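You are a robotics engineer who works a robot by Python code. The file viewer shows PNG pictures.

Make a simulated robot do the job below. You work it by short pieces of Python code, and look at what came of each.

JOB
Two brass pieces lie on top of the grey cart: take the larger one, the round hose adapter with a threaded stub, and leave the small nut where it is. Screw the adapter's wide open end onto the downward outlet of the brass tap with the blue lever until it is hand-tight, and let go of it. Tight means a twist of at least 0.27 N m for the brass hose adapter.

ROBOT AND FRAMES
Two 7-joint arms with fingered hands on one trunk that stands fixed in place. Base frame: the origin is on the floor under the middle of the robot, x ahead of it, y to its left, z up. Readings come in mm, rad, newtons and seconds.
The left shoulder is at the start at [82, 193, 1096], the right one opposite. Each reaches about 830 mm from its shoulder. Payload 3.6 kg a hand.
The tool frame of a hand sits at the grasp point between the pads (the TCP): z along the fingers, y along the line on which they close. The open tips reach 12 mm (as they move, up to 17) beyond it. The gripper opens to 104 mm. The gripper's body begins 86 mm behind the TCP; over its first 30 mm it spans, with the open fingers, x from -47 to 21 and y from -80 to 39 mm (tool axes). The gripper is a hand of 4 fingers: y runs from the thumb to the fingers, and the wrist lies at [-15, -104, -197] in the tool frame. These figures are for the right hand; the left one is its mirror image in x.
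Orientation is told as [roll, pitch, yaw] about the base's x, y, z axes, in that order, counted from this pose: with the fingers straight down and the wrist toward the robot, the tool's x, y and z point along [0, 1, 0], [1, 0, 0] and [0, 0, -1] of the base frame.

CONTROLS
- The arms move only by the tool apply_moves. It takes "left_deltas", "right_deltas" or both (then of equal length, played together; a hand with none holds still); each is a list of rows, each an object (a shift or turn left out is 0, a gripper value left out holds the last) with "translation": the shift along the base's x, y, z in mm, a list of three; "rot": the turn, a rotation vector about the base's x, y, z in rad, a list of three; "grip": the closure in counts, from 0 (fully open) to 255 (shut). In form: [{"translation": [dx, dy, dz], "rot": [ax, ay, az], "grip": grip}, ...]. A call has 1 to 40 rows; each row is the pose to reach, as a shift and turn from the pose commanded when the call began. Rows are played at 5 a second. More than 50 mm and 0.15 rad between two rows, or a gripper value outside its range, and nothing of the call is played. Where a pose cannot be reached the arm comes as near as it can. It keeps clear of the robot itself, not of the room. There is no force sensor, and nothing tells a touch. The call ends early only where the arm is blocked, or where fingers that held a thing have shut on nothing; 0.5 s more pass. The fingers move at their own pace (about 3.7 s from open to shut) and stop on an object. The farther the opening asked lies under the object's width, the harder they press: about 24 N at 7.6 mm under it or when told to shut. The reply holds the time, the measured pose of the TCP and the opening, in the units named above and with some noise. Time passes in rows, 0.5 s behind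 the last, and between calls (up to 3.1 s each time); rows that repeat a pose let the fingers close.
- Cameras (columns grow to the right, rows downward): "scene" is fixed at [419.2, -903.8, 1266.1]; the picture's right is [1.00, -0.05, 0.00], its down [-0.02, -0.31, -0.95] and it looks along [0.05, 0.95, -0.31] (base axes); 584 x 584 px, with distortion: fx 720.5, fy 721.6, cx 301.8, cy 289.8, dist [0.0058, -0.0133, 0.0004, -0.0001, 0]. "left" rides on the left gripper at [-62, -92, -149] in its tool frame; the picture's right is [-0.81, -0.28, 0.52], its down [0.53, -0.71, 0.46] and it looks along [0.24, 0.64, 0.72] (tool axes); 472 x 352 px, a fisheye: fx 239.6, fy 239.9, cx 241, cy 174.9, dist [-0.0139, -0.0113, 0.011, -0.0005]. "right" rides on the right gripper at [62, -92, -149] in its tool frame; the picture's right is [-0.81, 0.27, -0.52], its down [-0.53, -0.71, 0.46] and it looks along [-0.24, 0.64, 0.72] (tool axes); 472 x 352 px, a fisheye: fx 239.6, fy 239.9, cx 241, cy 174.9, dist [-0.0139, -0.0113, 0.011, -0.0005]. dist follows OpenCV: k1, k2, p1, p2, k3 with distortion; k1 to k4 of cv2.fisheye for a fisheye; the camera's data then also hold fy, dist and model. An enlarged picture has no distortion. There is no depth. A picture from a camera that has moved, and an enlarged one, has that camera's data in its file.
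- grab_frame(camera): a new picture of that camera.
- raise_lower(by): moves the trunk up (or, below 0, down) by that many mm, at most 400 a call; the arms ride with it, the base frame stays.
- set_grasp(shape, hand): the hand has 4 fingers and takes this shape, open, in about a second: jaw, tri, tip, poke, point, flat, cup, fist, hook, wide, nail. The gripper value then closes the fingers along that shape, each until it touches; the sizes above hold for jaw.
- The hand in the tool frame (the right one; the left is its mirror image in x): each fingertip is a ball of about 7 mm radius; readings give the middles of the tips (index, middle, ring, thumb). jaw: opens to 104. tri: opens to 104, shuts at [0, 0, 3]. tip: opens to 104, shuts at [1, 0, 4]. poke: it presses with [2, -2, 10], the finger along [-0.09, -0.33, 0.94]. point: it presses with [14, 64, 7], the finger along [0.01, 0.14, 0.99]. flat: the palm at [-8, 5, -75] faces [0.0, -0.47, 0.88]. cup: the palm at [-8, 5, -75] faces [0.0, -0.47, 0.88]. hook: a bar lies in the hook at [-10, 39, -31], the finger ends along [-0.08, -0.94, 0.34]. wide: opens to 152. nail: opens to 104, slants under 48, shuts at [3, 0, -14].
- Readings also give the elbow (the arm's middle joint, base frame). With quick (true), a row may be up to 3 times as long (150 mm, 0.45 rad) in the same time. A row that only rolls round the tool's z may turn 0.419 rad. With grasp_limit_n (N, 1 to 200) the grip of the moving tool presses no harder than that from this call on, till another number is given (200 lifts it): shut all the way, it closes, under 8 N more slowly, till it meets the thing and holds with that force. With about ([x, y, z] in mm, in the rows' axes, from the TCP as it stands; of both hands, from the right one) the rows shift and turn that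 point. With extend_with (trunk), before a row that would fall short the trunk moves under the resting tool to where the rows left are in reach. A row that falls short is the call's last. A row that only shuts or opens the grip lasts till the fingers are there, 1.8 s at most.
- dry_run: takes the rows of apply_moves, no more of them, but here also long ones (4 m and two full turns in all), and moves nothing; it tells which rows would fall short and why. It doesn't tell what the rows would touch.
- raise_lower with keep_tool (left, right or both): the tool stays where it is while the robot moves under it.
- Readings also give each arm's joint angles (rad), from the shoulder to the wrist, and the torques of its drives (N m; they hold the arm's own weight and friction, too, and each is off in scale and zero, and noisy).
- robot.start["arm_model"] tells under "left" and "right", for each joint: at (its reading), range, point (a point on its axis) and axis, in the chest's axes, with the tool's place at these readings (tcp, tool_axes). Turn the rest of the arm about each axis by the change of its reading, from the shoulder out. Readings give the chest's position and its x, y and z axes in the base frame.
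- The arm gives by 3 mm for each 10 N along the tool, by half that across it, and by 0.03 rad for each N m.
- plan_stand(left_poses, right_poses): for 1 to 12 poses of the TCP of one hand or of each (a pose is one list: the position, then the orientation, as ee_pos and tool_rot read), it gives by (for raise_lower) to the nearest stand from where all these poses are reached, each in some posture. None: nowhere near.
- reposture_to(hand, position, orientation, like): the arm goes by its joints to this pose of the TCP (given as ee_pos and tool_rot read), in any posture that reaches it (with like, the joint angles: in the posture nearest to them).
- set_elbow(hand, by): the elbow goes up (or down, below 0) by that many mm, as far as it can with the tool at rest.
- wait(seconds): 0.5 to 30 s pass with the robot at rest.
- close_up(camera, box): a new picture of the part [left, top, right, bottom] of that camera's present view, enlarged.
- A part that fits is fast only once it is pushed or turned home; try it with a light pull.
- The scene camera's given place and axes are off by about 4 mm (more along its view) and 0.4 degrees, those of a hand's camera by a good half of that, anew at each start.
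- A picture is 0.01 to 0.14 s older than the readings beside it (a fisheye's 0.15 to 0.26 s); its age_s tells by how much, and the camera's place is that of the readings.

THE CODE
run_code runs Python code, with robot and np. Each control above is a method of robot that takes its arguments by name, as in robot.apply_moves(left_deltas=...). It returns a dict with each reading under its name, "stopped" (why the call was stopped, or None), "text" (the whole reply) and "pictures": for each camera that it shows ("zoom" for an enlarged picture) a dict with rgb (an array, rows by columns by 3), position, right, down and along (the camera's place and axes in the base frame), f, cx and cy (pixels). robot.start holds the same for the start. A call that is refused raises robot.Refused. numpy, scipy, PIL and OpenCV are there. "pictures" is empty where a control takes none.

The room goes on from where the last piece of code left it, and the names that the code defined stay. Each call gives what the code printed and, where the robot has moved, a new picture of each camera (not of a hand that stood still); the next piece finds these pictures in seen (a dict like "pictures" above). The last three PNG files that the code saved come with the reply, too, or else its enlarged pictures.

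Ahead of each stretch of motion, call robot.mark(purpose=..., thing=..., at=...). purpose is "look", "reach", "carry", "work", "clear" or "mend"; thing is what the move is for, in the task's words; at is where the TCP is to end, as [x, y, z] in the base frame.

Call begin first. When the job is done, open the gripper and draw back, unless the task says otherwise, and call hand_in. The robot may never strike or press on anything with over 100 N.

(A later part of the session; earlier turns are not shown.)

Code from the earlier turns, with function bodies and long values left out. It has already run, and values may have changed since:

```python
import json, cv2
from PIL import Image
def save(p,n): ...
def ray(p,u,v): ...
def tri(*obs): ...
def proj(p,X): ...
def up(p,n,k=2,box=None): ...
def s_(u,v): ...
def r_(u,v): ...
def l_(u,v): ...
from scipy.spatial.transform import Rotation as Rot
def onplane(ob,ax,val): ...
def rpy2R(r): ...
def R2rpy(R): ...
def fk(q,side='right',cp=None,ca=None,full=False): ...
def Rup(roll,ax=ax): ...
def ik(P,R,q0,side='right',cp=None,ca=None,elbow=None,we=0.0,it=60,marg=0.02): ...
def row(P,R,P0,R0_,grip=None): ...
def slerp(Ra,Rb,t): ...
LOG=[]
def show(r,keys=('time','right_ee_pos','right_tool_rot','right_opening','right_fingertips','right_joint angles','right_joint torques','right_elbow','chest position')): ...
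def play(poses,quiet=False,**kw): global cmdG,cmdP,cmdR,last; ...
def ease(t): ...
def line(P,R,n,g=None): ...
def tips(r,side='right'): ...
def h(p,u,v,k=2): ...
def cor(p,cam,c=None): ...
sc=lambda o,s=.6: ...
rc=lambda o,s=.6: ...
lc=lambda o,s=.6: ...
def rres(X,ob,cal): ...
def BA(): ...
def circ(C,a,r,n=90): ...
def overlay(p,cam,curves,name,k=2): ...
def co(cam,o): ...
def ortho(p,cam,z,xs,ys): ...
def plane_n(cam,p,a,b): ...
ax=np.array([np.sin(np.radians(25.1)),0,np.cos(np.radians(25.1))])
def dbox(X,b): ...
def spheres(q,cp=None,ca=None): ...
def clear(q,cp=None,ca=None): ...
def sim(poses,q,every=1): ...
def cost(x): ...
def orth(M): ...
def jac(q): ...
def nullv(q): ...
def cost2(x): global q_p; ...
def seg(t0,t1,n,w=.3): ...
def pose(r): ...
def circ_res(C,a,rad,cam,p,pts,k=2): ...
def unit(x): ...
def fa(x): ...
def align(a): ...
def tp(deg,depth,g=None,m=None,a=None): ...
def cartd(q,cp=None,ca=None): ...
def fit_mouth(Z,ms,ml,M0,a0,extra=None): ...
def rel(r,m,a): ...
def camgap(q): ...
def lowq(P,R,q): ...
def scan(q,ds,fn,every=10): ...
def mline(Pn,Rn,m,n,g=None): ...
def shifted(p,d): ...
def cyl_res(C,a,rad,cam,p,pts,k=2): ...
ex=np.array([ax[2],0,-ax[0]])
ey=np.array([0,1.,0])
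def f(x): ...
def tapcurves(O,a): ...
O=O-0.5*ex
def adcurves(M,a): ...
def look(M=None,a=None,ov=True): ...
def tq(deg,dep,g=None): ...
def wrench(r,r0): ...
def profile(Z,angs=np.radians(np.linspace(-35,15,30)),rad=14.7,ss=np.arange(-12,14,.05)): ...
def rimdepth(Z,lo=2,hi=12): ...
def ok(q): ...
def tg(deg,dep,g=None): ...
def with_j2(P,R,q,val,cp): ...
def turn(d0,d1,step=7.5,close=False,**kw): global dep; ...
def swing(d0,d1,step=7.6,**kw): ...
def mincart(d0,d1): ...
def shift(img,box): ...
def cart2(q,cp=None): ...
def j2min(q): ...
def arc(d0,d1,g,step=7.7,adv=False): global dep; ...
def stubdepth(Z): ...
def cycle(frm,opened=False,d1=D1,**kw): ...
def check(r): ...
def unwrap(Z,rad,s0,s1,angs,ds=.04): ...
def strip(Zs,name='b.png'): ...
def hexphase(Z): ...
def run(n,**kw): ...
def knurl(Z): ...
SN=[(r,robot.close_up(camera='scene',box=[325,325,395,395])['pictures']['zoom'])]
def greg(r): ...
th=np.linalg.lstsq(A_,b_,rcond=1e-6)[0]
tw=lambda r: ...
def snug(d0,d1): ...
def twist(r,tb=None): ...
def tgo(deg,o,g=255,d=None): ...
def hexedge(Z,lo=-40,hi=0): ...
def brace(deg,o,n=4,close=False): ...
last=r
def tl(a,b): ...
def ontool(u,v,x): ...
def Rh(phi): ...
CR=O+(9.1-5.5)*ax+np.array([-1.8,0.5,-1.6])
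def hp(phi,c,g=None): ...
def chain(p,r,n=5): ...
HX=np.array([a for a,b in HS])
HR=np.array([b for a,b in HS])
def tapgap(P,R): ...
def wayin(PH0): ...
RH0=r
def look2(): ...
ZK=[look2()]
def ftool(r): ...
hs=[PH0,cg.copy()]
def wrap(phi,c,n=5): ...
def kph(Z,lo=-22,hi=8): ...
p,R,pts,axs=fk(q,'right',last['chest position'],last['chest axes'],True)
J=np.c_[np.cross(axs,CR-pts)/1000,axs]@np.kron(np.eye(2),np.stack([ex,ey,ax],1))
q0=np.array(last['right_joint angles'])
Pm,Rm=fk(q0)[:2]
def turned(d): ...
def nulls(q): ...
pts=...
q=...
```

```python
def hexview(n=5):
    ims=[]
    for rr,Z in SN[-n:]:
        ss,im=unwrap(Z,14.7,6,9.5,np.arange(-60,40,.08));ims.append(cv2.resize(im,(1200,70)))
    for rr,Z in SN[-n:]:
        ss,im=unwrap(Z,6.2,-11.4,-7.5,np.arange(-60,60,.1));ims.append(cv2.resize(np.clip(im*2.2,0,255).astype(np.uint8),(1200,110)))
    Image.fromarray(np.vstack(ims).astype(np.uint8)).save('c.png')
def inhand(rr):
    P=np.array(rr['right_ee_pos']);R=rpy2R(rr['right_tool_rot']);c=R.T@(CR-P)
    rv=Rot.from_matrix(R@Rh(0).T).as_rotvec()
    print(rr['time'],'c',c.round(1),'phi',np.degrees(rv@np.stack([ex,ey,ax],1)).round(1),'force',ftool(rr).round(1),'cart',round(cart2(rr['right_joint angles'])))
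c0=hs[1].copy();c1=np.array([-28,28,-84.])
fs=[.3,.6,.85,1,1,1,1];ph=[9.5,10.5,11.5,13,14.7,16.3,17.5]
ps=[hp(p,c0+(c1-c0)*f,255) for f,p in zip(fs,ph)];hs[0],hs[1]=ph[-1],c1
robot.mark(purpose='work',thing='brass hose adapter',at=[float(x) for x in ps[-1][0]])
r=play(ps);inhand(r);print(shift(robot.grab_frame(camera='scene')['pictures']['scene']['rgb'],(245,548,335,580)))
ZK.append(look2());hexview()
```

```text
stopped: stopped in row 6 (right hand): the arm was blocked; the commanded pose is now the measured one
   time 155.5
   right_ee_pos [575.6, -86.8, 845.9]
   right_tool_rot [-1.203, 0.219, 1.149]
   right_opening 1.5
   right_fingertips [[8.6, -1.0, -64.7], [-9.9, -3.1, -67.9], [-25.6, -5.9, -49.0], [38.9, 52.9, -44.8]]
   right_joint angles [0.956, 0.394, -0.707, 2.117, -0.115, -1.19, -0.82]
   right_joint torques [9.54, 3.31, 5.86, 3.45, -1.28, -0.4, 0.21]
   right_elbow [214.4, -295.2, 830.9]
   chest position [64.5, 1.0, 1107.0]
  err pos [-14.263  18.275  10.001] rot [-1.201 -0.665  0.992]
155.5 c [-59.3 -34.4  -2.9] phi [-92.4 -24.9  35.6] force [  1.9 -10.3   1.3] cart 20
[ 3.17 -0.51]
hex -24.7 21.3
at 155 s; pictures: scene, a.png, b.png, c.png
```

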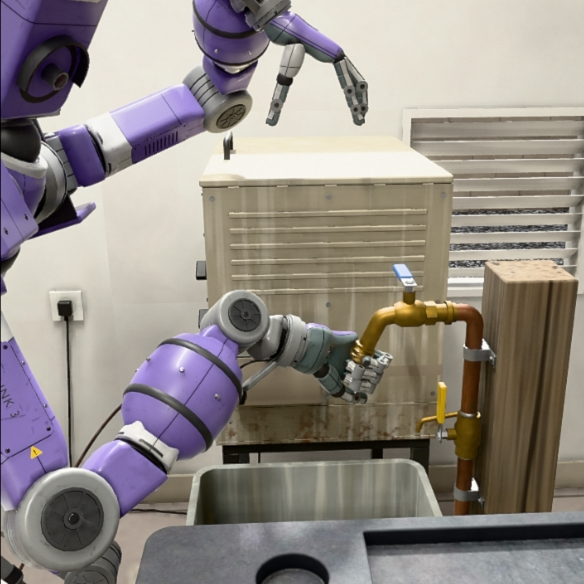

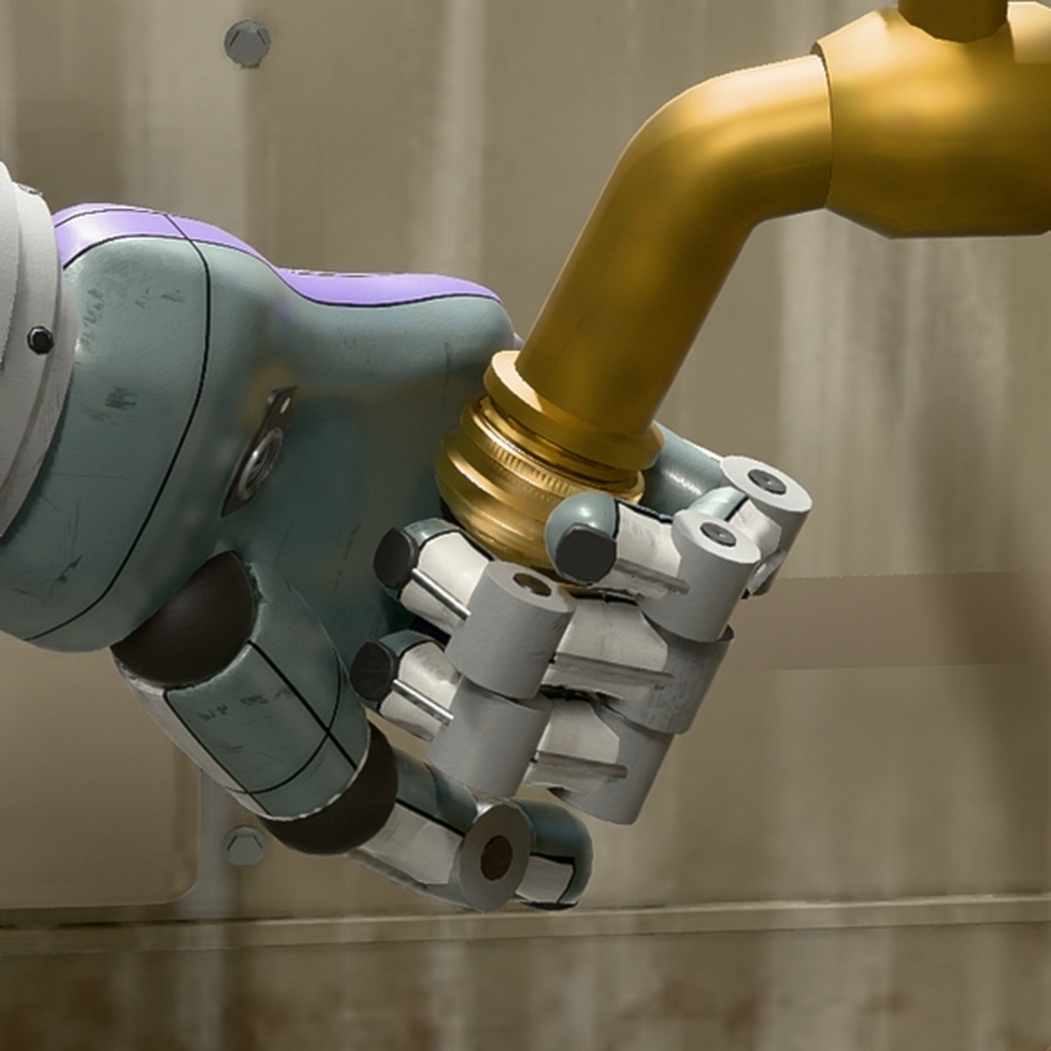

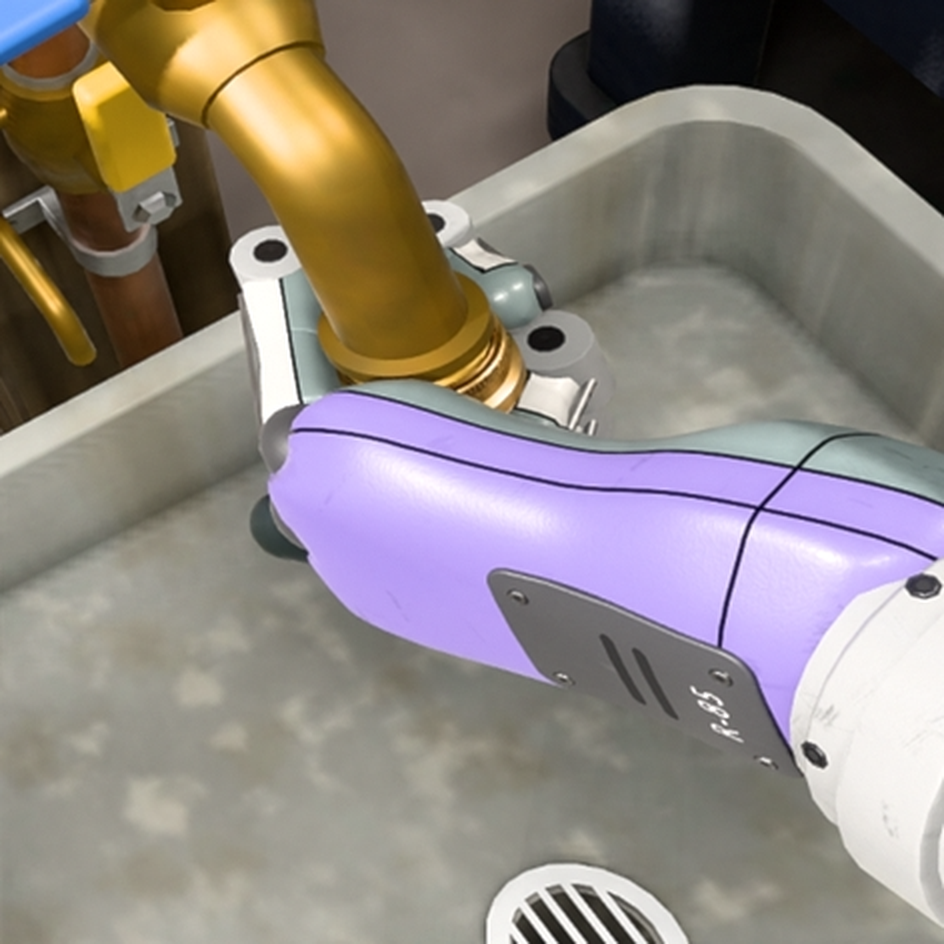

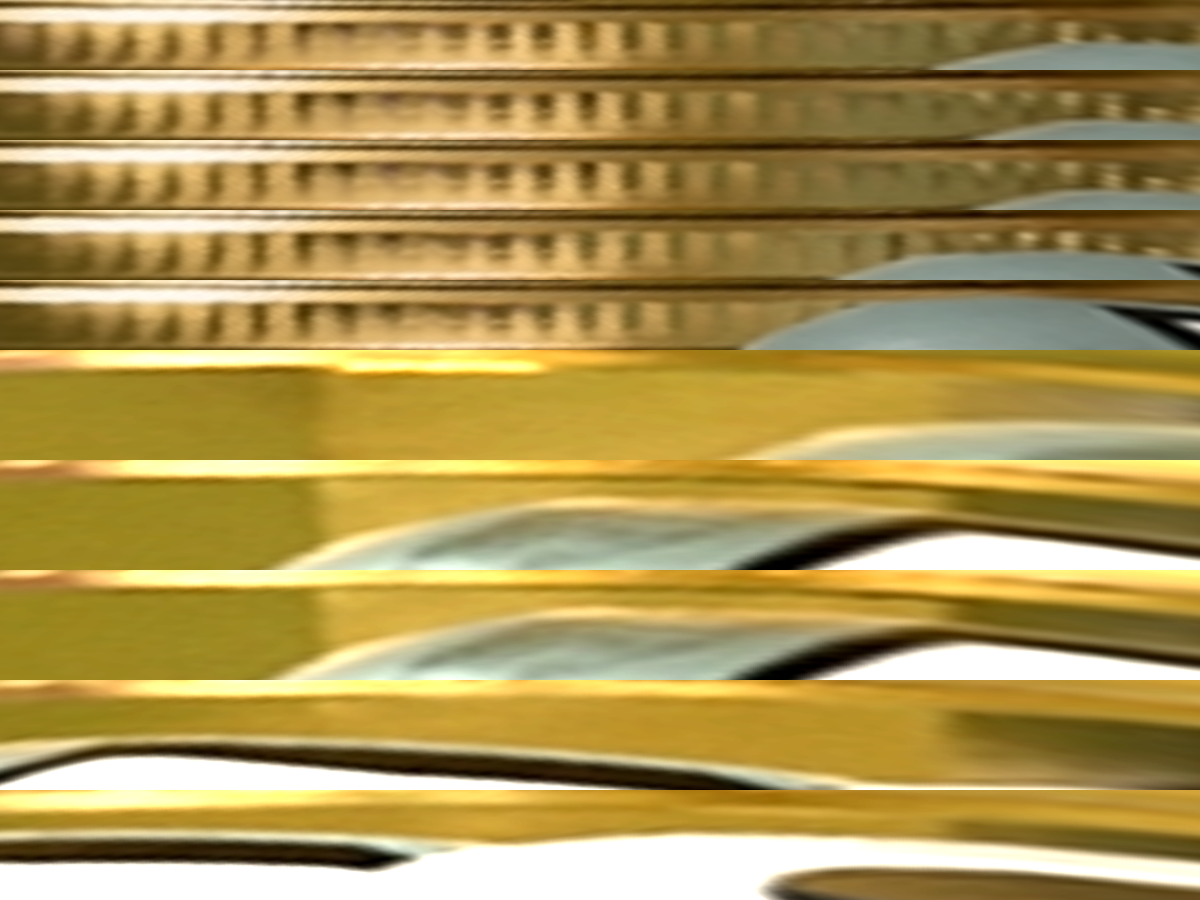

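```python
R0=np.array([[0,1,0],[1,0,0],[0,0,-1.]])
cmdP=np.array(last['right_ee_pos']);cmdR=rpy2R(last['right_tool_rot'])
for rr,Z in SN[-6:]:
    inhand(rr);print('   ',twist(rr,np.array(RH0['right_joint torques'])+greg(rr)@th-greg(RH0)@th),(np.array(rr['right_joint torques'])-(np.array(RH0['right_joint torques'])+greg(rr)@th-greg(RH0)@th)).round(2))
    angs,g,p=kph(Z,-22,0);print('    knurl phase',round(float(-np.angle(np.sum(g*np.exp(-2j*np.pi*(angs+7)/3.68)))/2/np.pi*3.68),2))
print(last['text'])
```

```text
148.1 c [-27.    6.3 -53.9] phi [-0.  -0.1 -8. ] force [-0.  0.  0.] cart 35
    [ 0.  0.  0.  0. -0. -0.] [ 0.  0. -0. -0.  0.  0.  0.]
    knurl phase 1.45
150.8 c [-27.3   6.2 -61.9] phi [-0.3 -0.2 -8.2] force [-0.3 -1.7 -0. ] cart 31
    [-0.813 -1.486  0.395 -0.034  0.015 -0.08 ] [ 0.94  0.78  0.4   0.15 -0.21 -0.42 -0.03]
    knurl phase 1.45
152.3 c [-28.4   6.8 -63.5] phi [-0.8 -0.2  1.6] force [ -0.2 -10.7   9.2] cart 21
    [  3.34  -13.738   0.787  -0.037  -0.012   0.158] [ 0.52  5.95  4.37 -2.21 -1.61 -1.41  0.13]
    knurl phase 1.47
152.3 c [-28.4   6.8 -63.5] phi [-0.8 -0.2  1.6] force [ -0.2 -10.7   9.2] cart 21
    [  3.34  -13.738   0.787  -0.037  -0.012   0.158] [ 0.52  5.95  4.37 -2.21 -1.61 -1.41  0.13]
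    knurl phase 1.47
154.0 c [-26.7   7.4 -62.6] phi [-1.4 -0.3  7.5] force [  1.2 -21.1  17.5] cart 20
    [  6.063 -26.804  -0.117  -0.103  -0.012  -0.446] [ 0.45 11.59  9.3  -5.67 -3.29 -3.8   0.22]
    knurl phase 1.52
155.5 c [-27.1   7.4 -62.6] phi [-2.2 -0.6  9.9] force [  2.3 -10.    2.6] cart 20
    [ -2.16  -10.167  -1.939  -0.038  -0.011   0.288] [-0.73  4.04  2.01 -1.02 -0.69 -1.1   0.07]
    knurl phase 1.48
time: 155.5
left_ee_pos: [490.2, 99.8, 1175.7]
left_tool_rot: [0.0, -0.001, 0.001]
left_opening: 103.8
left_shape: jaw
left_fingertips: [[-5.6, 57.8, 2.8], [10.7, 59.1, 4.1], [27.6, 59.3, -0.3], [-0.1, -59.1, 1.9]]
left_joint angles: [2.442, 0.557, -0.983, 1.801, 1.351, -2.012, 1.107]
left_joint torques: [16.09, -0.41, 4.88, -2.1, -0.63, 0.32, 0.03]
left_elbow: [342.5, 338.3, 1193.2]
right_ee_pos: [575.6, -86.8, 845.9]
right_tool_rot: [-1.203, 0.219, 1.149]
right_opening: 1.5
right_shape: hook
right_fingertips: [[8.6, -1.0, -64.7], [-9.9, -3.1, -67.9], [-25.6, -5.9, -49.0], [38.9, 52.9, -44.8]]
right_joint angles: [0.956, 0.394, -0.707, 2.117, -0.115, -1.19, -0.82]
right_joint torques: [9.54, 3.31, 5.86, 3.45, -1.28, -0.4, 0.21]
right_elbow: [214.4, -295.2, 830.9]
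right joints allow a turn about the tool's z of: [1.047, -3.316]
trunk travel left (down, up): [-328.0, 209.0]
chest position: [64.5, 1.0, 1107.0]
chest axes: [[0.8403, -0.0009, -0.5421], [0.0001, 1.0, -0.0015], [0.5421, 0.0012, 0.8403]]
stopped in row 6 (right hand): the arm was blocked; the commanded pose is now the measured one
at 155 s; pictures: none, as the robot has not moved
```

```python
Zl=robot.close_up(camera='left',box=[345,175,415,245])['pictures']['zoom'];ql=cor(Zl,'left')
im=cv2.resize(Zl['rgb'],None,fx=2.4,fy=2.4,interpolation=cv2.INTER_CUBIC).copy()
def circ(s,rad): 
    t=np.radians(np.arange(0,360,6));return O+s*ax+rad*(np.cos(t)[:,None]*ex+np.sin(t)[:,None]*ey)
for s,rad,col in ((14,12,(255,0,0)),(1.4,14.7,(0,255,0)),(17,14.7,(0,255,255)),(-18,6.5,(255,255,255))):
    for u,v in proj(ql,circ(s,rad)): cv2.circle(im,(int((u+.5)*2.4),int((v+.5)*2.4)),2,col,-1)
for t in last['right_fingertips'][:3]:
    u,v=proj(ql,cmdP+cmdR@np.array(t))[0];cv2.circle(im,(int((u+.5)*2.4),int((v+.5)*2.4)),5,(255,0,255),-1)
Image.fromarray(im).save('a.png')
Zs=robot.close_up(camera='scene',box=[310,305,400,395])['pictures']['zoom'];qs=cor(Zs,'scene')
im=cv2.resize(Zs['rgb'],None,fx=2,fy=2,interpolation=cv2.INTER_CUBIC).copy()
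for s,rad,col in ((14,12,(255,0,0)),(1.4,14.7,(0,255,0)),(-18,6.5,(255,255,255))):
    for u,v in proj(qs,circ(s,rad)): cv2.circle(im,(int((u+.5)*2),int((v+.5)*2)),2,col,-1)
for t in last['right_fingertips'][:3]+[[-8,5,-75]]:
    u,v=proj(qs,cmdP+cmdR@np.array(t))[0];cv2.circle(im,(int((u+.5)*2),int((v+.5)*2)),5,(255,0,255),-1)
Image.fromarray(im).save('b.png')
```

```text
at 155 s; pictures: a.png, b.png
```

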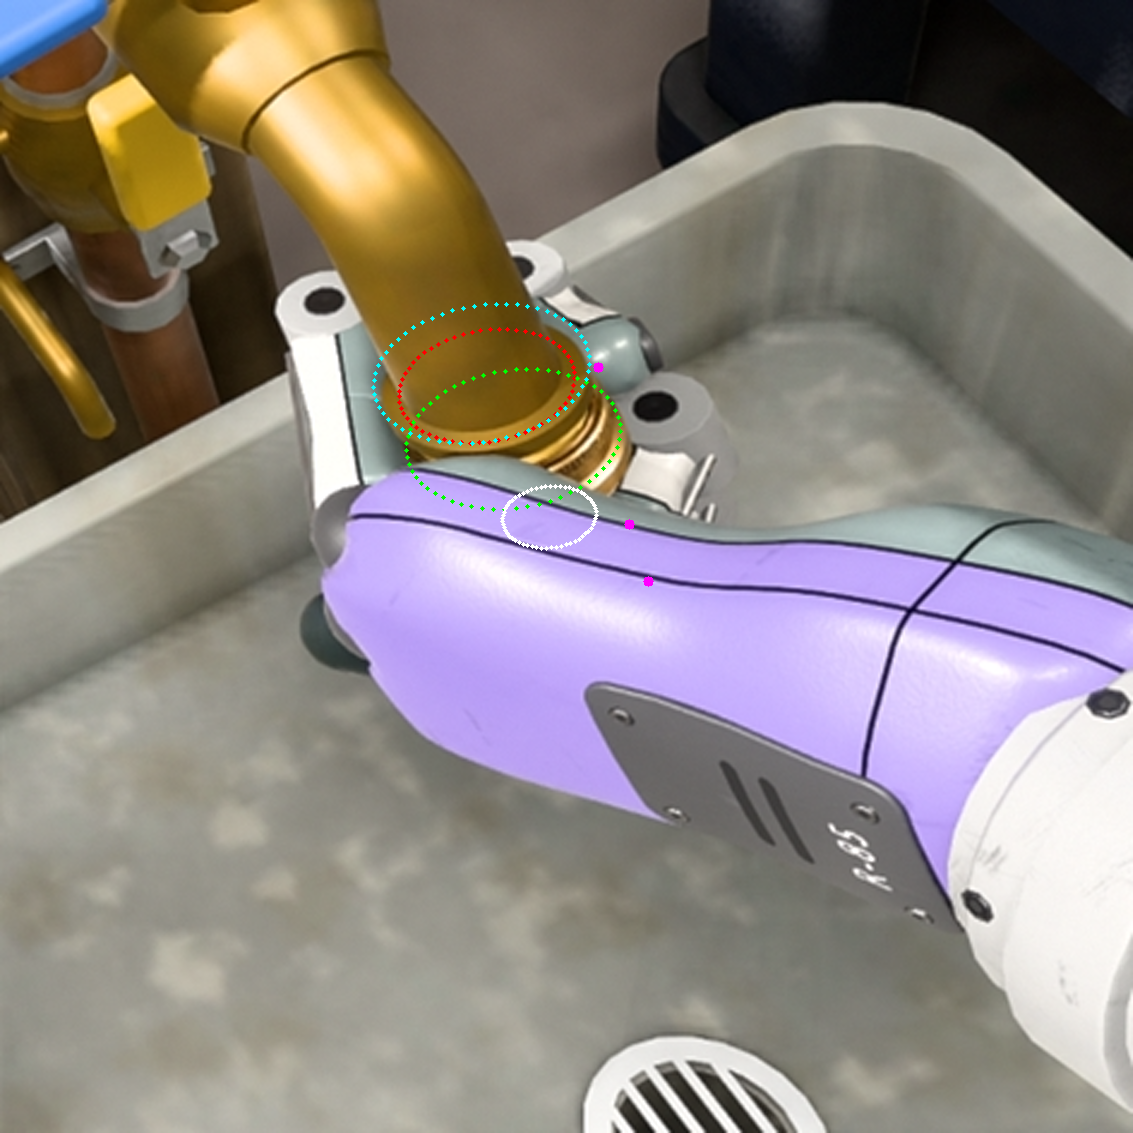

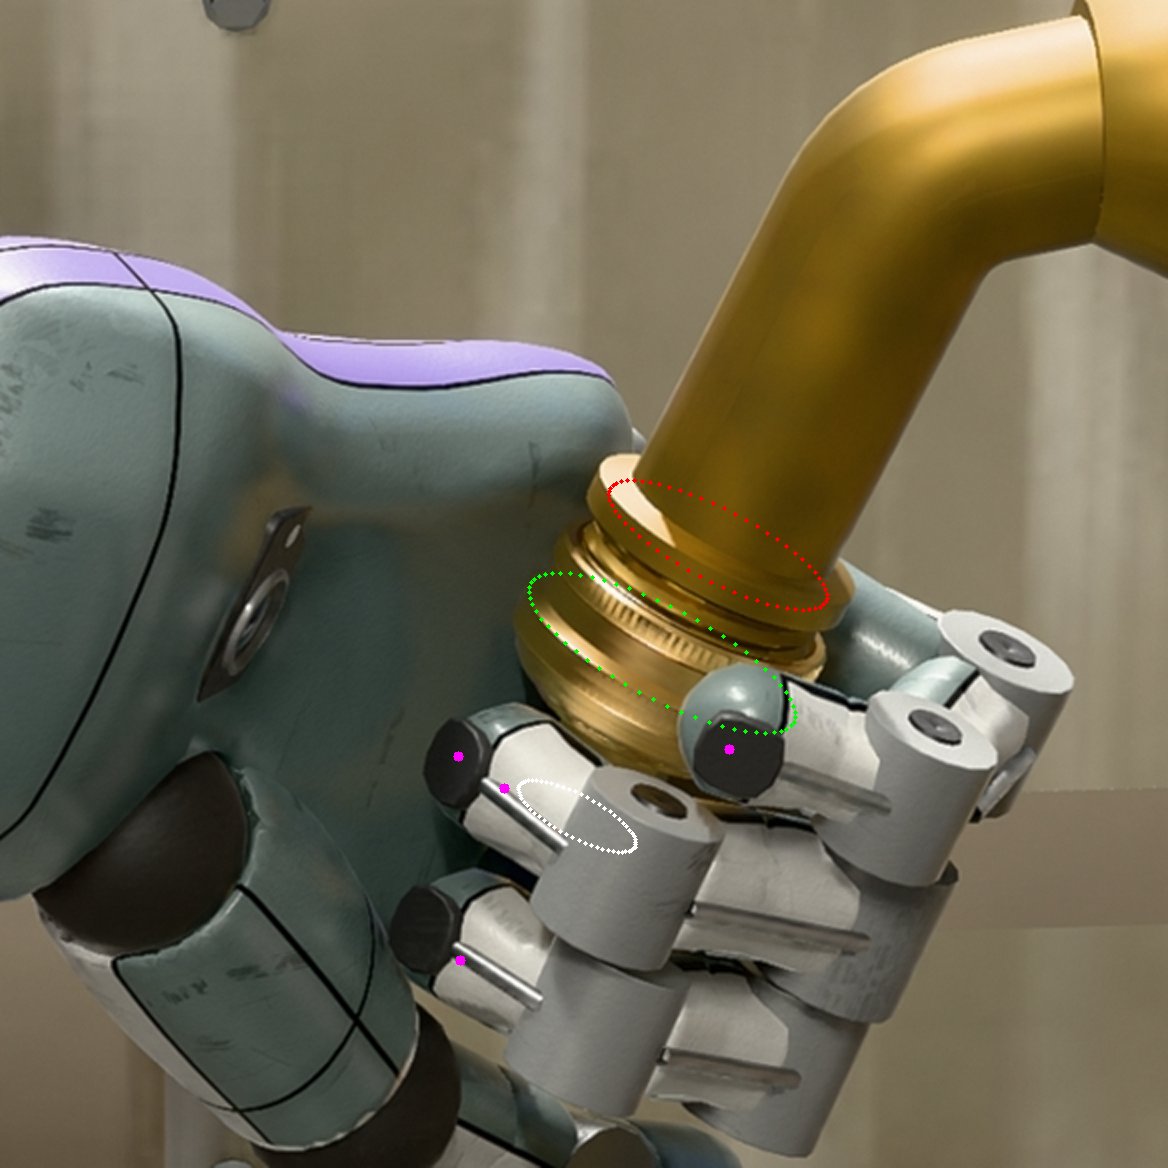

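```python
robot.mark(purpose='work',thing='brass hose adapter',at=[float(x) for x in cmdP])
r=robot.set_elbow(hand='right',by=-25);last=r;show(r);inhand(r);print(camgap(r['right_joint angles']));LOG.append((cmdP.copy(),cmdR.copy(),r))
ZK.append(look2());hexview()
```

```text
stopped: None
   time 156.2
   right_ee_pos [574.9, -86.3, 846.2]
   right_tool_rot [-1.191, 0.212, 1.156]
   right_opening 1.4
   right_fingertips [[8.6, -1.0, -64.7], [-9.9, -3.1, -67.9], [-25.6, -5.9, -49.0], [38.9, 52.9, -44.8]]
   right_joint angles [0.866, 0.281, -0.578, 2.119, -0.106, -1.171, -0.988]
   right_joint torques [9.23, 2.98, 6.76, 3.57, -1.8, -0.76, 0.19]
   right_elbow [196.1, -263.2, 812.0]
   chest position [64.9, 0.9, 1106.9]
156.2 c [-26.4   8.  -61.9] phi [-1.7 -0.2 10.4] force [  2.3 -11.4   3.8] cart 46
1.5896519304511258
hex -24.0 20.9
at 156 s; pictures: scene, a.png, b.png, c.png
```

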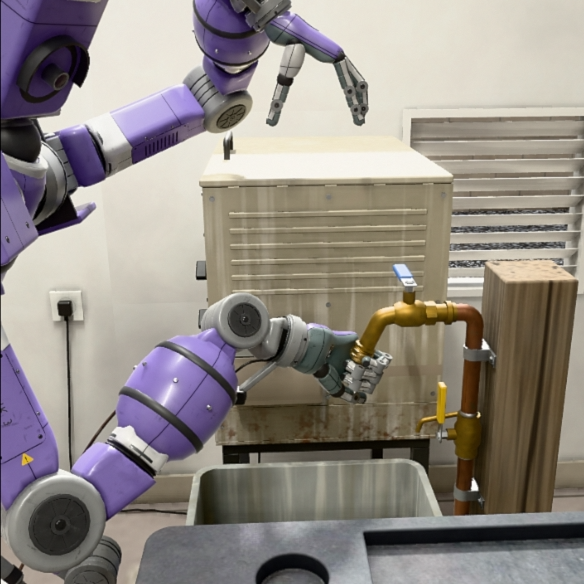

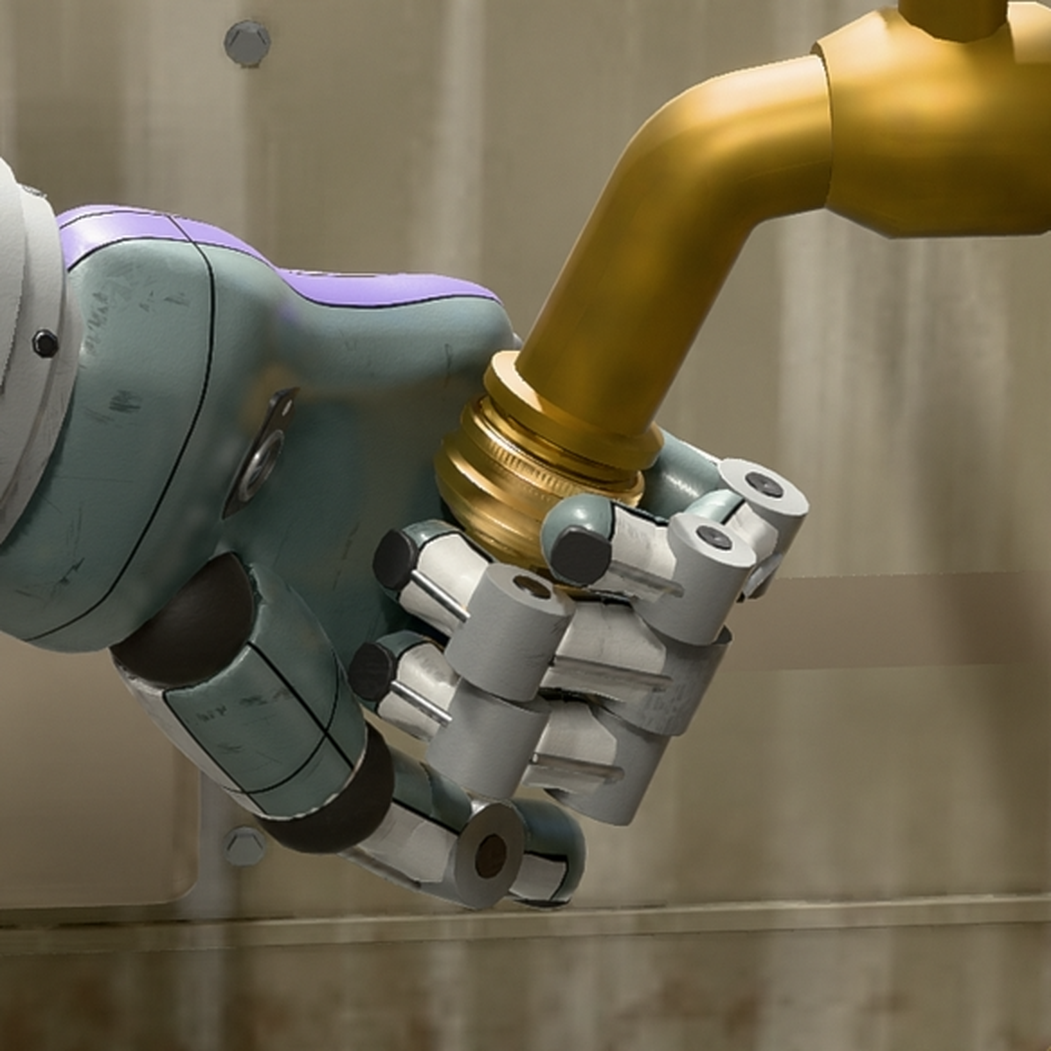

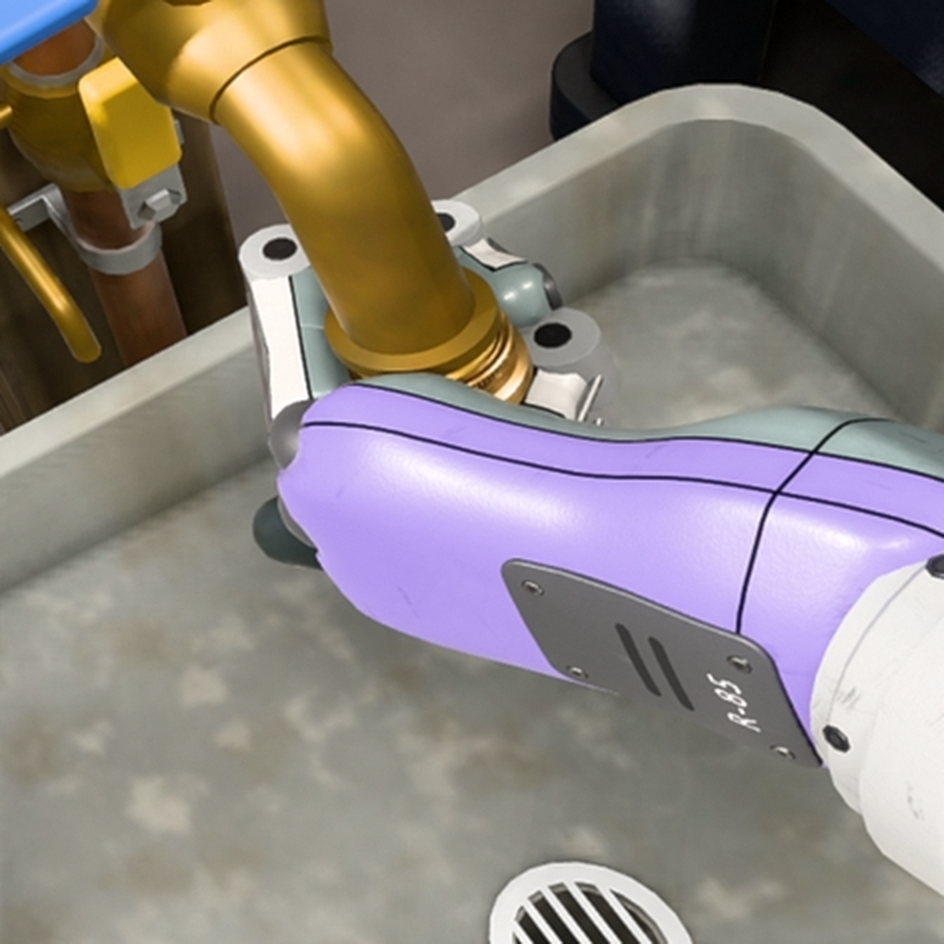

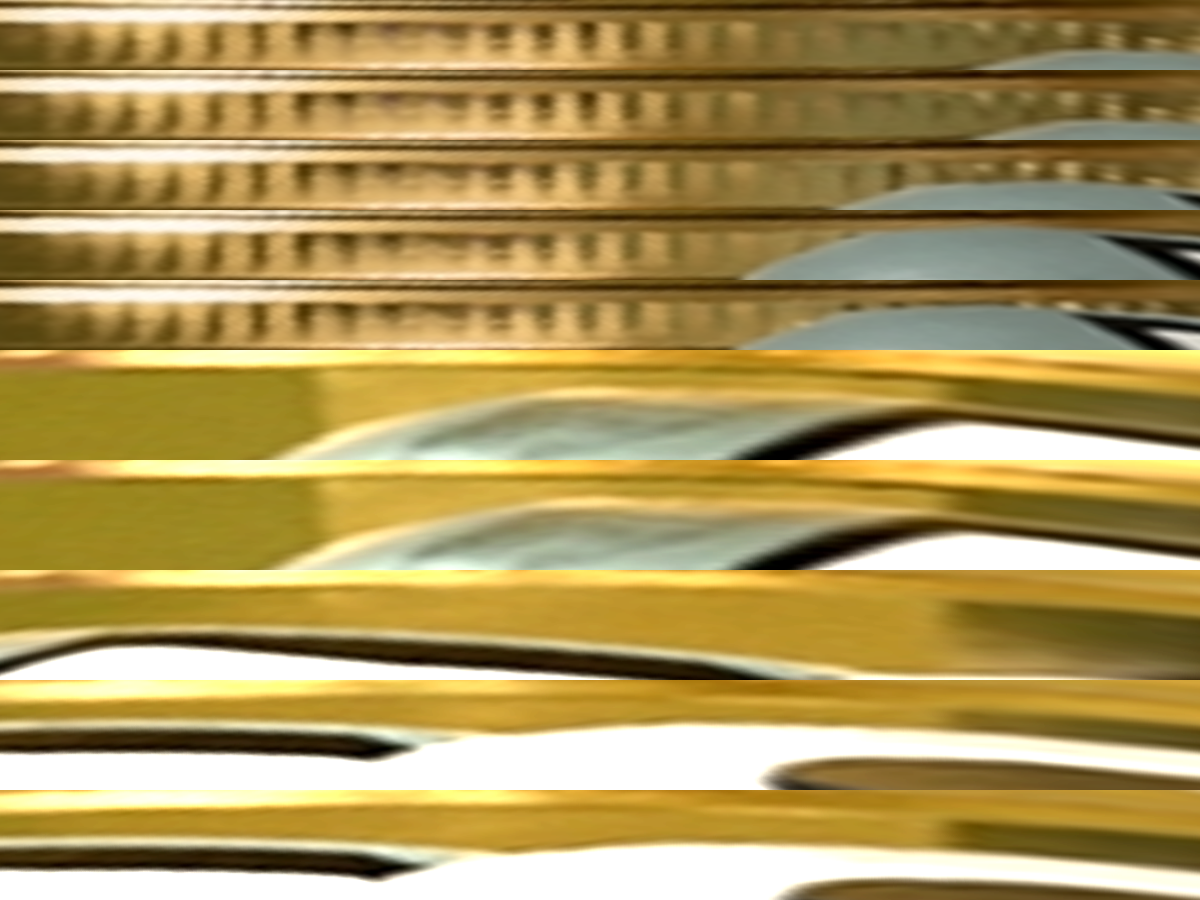

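```python
cb=cmdR.T@(CR-cmdP);Rb=cmdR.copy()
def hp2(d,dc,g=255):
    R=Rot.from_rotvec(ax*np.radians(d)).as_matrix()@Rb;return (CR-R@(cb+np.array(dc,float)),R,g)
DC=np.array([0,9.5,-9.5])
ps=[hp2(d,DC*f) for d,f in zip([.6,1.6,3.2,5.4,8,10.6,13.2,15.5,17],[.35,.7,.92,1,1,1,1,1,1])]
q=np.array(last['right_joint angles'])
for P,R,g in ps:
    q,ep,er,pts=ik(P,R,q,marg=0.0)
print('cmd',cart2(q),pts[3].round(),clear(q));q2=ik(*hp2(16,[0,0,0])[:2],q,marg=0.0)[0];print('act',cart2(q2),clear(q2))
if cart2(q2)>10:
    robot.mark(purpose='work',thing='brass hose adapter',at=[float(x) for x in ps[-1][0]])
    r=play(ps);inhand(r);print(shift(robot.grab_frame(camera='scene')['pictures']['scene']['rgb'],(245,548,335,580)))
    ZK.append(look2());hexview()
    angs,g,p=kph(SN[-1][1],-22,0);print('knurl phase',round(float(-np.angle(np.sum(g*np.exp(-2j*np.pi*(angs+7)/3.68)))/2/np.pi*3.68),2))
```

```text
cmd 11.792197987203842 [ 197. -323.  836.] {'cart': 18, 'cab': 207, 'box': 158, 'rimN': 180, 'rimR': 180, 'rimL': 259, 'post': 35, 'tap': 11}
act 18.45478841823882 {'cart': 30, 'cab': 196, 'box': 148, 'rimN': 177, 'rimR': 177, 'rimL': 254, 'post': 42, 'tap': 12}
stopped: None
   time 158.4
   right_ee_pos [583.8, -71.4, 843.7]
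   right_tool_rot [-1.17, 0.107, 1.407]
   right_opening 1.4
   right_fingertips [[8.6, -1.0, -64.7], [-9.9, -3.1, -67.9], [-25.5, -6.4, -50.6], [38.9, 52.9, -44.8]]
   right_joint angles [0.89, 0.449, -0.552, 2.086, 0.276, -0.909, -1.079]
   right_joint torques [10.79, 13.47, 16.1, -3.17, -4.1, -1.78, 0.38]
   right_elbow [194.5, -313.9, 831.2]
   chest position [64.2, 2.4, 1107.3]
  err pos [-6.446  9.385  4.063] rot [-0.009 -0.001 -0.016]
158.4 c [-25.7   7.8 -63.2] phi [-2.2 -1.  25.8] force [  0.6 -31.5  14.1] cart 16
[ 3.13 -0.56]
hex -16.5 41.2
knurl phase 1.52
at 158 s; pictures: scene, right, a.png, b.png, c.png
```

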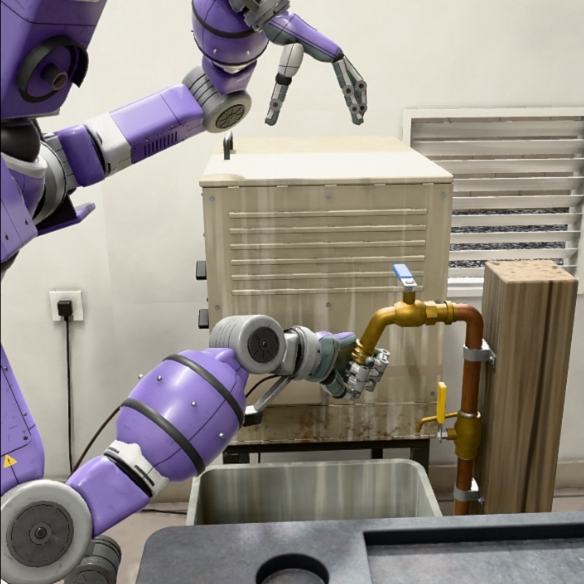

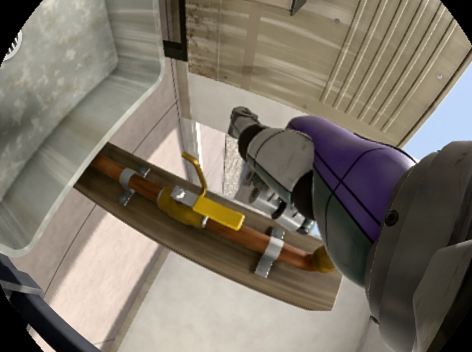

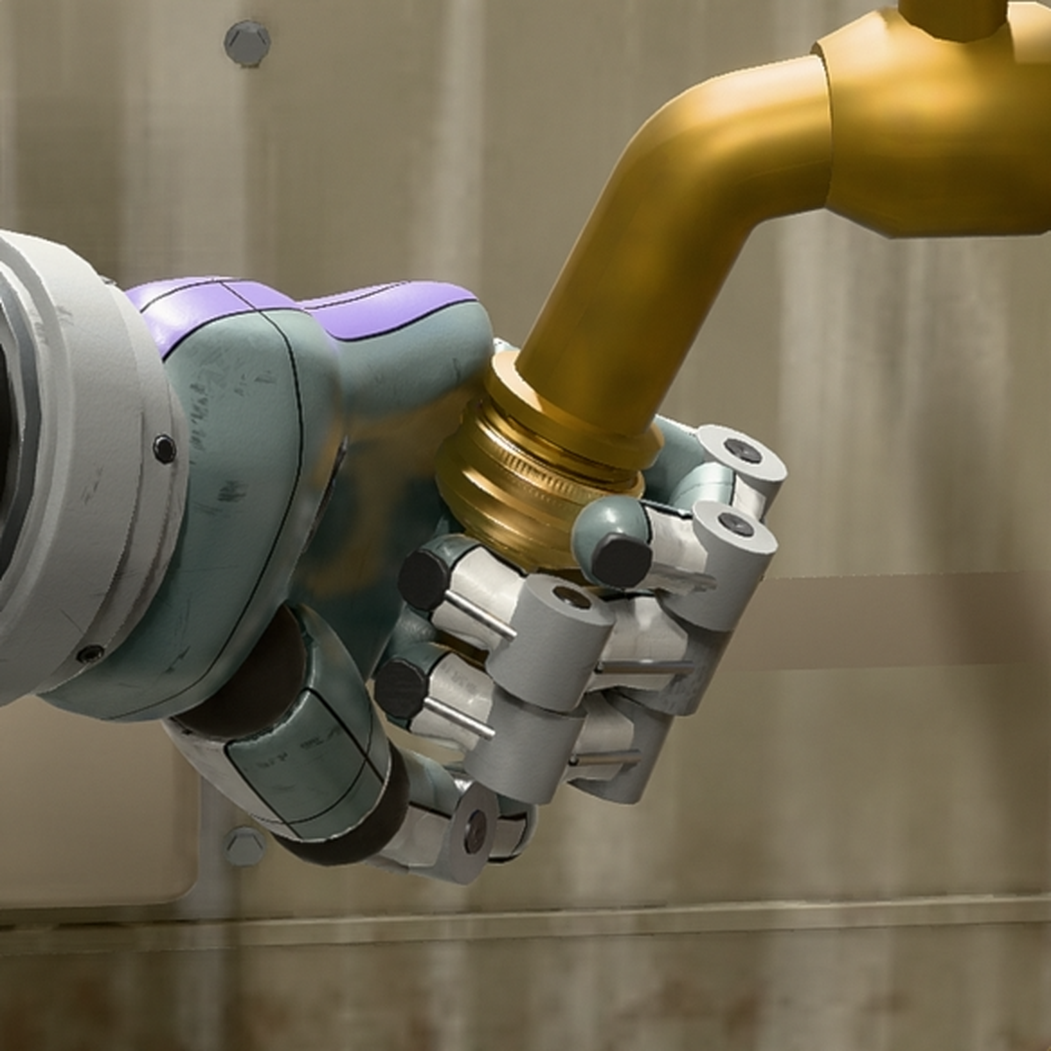

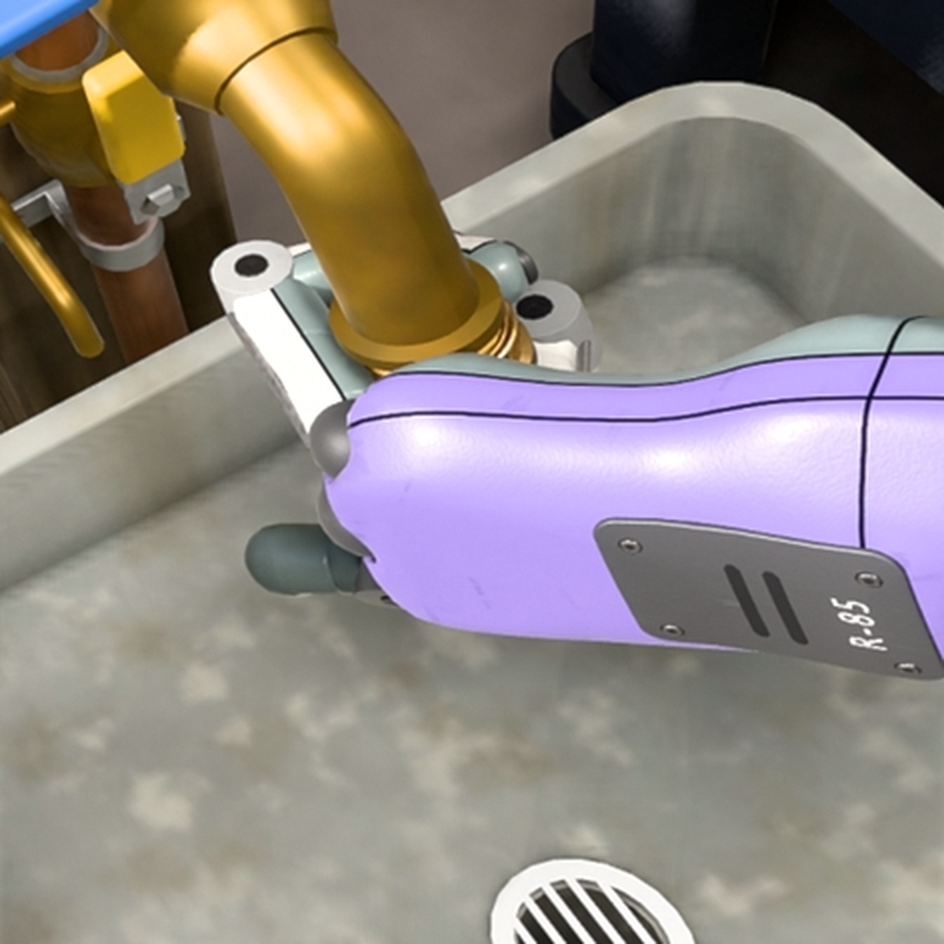

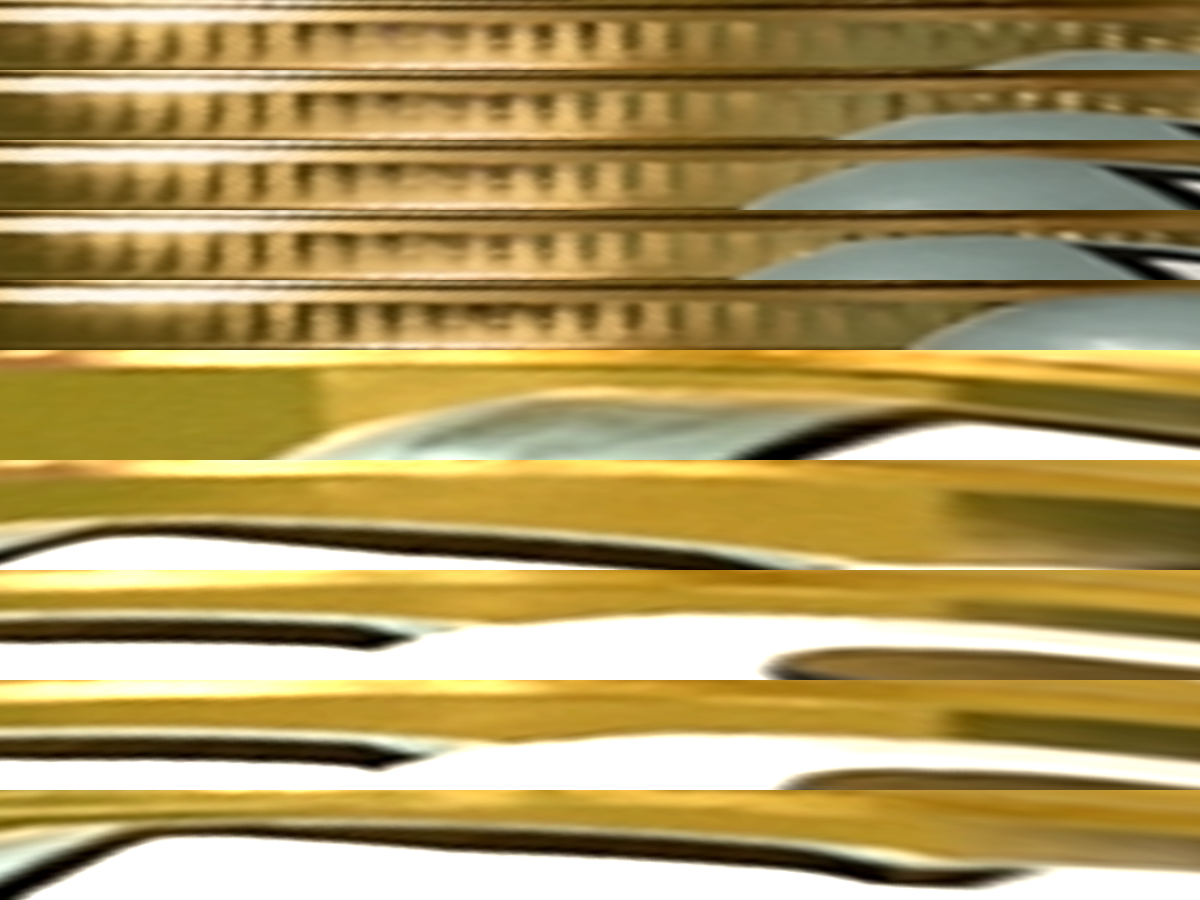

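```python
rr=last;dt=np.array(rr['right_joint torques'])-(np.array(RH0['right_joint torques'])+greg(rr)@th-greg(RH0)@th)
p,R,pts,axs=fk(rr['right_joint angles'],'right',rr['chest position'],rr['chest axes'],True)
F=cmdR@ftool(rr);cc=p+R@(rpy2R(rr['right_tool_rot']).T@(CR-np.array(rr['right_ee_pos'])))
print('j7 axis',(R.T@axs[6]).round(2),'dtau7',dt[6].round(2),'pred',{s:round(float(np.cross((cc+(s-1.4)*ax-pts[6])/1000,F)@axs[6]),2) for s in (-18,-4,1.4,7,13)})
Rr=cmdR.copy()
def hc(dc,g): return (CR-Rr@(cb+np.array(dc,float)),Rr,g)
rel=[hc([0,4,-5],255),hc([0,-2,0],200),hc([0,-4,3],100),hc([0,-4,5],0)]
# way out
P1=rel[-1][0];out=Rr@np.array([0,.62,-.78]);print('out dir',out.round(2))
B=np.array([P1,P1+55*out,P1+85*out+[-10,0,-5],P1+[-115,70,0]])
ts=ease(np.linspace(0,1,11)[1:]) if callable(ease) else None
print(ts)
way=[((1-t)**3*B[0]+3*(1-t)**2*t*B[1]+3*(1-t)*t*t*B[2]+t**3*B[3],Rr,0) for t in ts]
q=np.array(last['right_joint angles'])
for P,R,g in rel+way:
    q,ep,er,pts=ik(P,R,q,marg=0.0);print(P.round(),round(ep,1),q.round(2),pts[3].round(),'tap',round(tapgap(P,R)),'cart',round(cart2(q)),'cam',round(camgap(q)),{k:v for k,v in clear(q).items() if v<80})
print(robot.dry_run(right_deltas=[row(P,R,cmdP,cmdR,g) for P,R,g in rel+way])['text'][:600])
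```

```text
j7 axis [0.  0.6 0.8] dtau7 0.24 pred {-18: -0.3, -4: 0.17, 1.4: 0.36, 7: 0.55, 13: 0.75}
out dir [-0.61  0.75  0.24]
[0.028 0.104 0.216 0.352 0.5   0.648 0.784 0.896 0.972 1.   ]
[587. -75. 841.] 0.0 [ 0.89  0.46 -0.55  2.07  0.31 -0.88 -1.09] [ 196. -319.  834.] tap -10 cart 14 cam 20 {'cart': 23, 'post': 38, 'tap': 11}
[583. -68. 842.] 0.0 [ 0.89  0.45 -0.56  2.09  0.29 -0.9  -1.08] [ 196. -313.  831.] tap -4 cart 17 cam 19 {'cart': 28, 'post': 42, 'tap': 12}
[581. -65. 843.] 0.0 [ 0.89  0.44 -0.56  2.09  0.28 -0.91 -1.08] [ 196. -312.  830.] tap -1 cart 18 cam 19 {'cart': 30, 'post': 44, 'tap': 13}
[579. -65. 844.] 0.0 [ 0.89  0.44 -0.56  2.1   0.27 -0.92 -1.08] [ 195. -312.  830.] tap 1 cart 19 cam 18 {'cart': 31, 'post': 46, 'tap': 14}
[576. -62. 845.] 0.0 [ 0.88  0.43 -0.57  2.11  0.26 -0.93 -1.07] [ 194. -309.  829.] tap 5 cart 21 cam 18 {'cart': 34, 'post': 49, 'tap': 15}
[569. -53. 848.] 0.0 [ 0.87  0.41 -0.58  2.14  0.23 -0.96 -1.06] [ 193. -303.  825.] tap 15 cart 27 cam 16 {'cart': 43, 'post': 56, 'tap': 19}
[558. -41. 851.] 0.0 [ 0.86  0.38 -0.6   2.17  0.18 -1.   -1.05] [ 190. -293.  820.] tap 30 cart 37 cam 13 {'cart': 55, 'post': 67, 'tap': 27}
[544. -28. 854.] 0.0 [ 0.84  0.35 -0.62  2.21  0.13 -1.03 -1.04] [ 185. -283.  815.] tap 39 cart 49 cam 10 {'cart': 69, 'tap': 38}
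[529. -17. 855.] 0.0 [ 0.81  0.32 -0.65  2.24  0.07 -1.07 -1.03] [ 177. -274.  810.] tap 49 cart 58 cam 8 {'tap': 42}
[512.  -8. 854.] 0.0 [ 0.78  0.3  -0.68  2.28  0.01 -1.09 -1.02] [ 167. -267.  805.] tap 61 cart 68 cam 6 {'tap': 51}
[495.  -2. 852.] 0.0 [ 0.74  0.29 -0.71  2.32 -0.04 -1.11 -1.02] [ 155. -262.  800.] tap 73 cart 81 cam 5 {'tap': 64}
[480.   2. 848.] 0.0 [ 0.7   0.28 -0.73  2.35 -0.09 -1.11 -1.01] [ 142. -260.  797.] tap 83 cart 93 cam 5 {'tap': 77}
[468.   4. 845.] 0.0 [ 0.66  0.28 -0.75  2.37 -0.13 -1.11 -1.01] [ 131. -260.  795.] tap 91 cart 102 cam 6 {}
[464.   5. 844.] 0.0 [ 0.65  0.28 -0.75  2.38 -0.14 -1.11 -1.  ] [ 127. -260.  794.] tap 94 cart 106 cam 6 {}
every row is in reach
right fingertips at the last pose, as now bent (base frame): [[403.0, 10.0, 861.0], [408.0, 9.0, 879.0], [430.0, 3.0, 886.0], [417.0, 59.0, 820.0]]
at 158 s; pictures: scene
```

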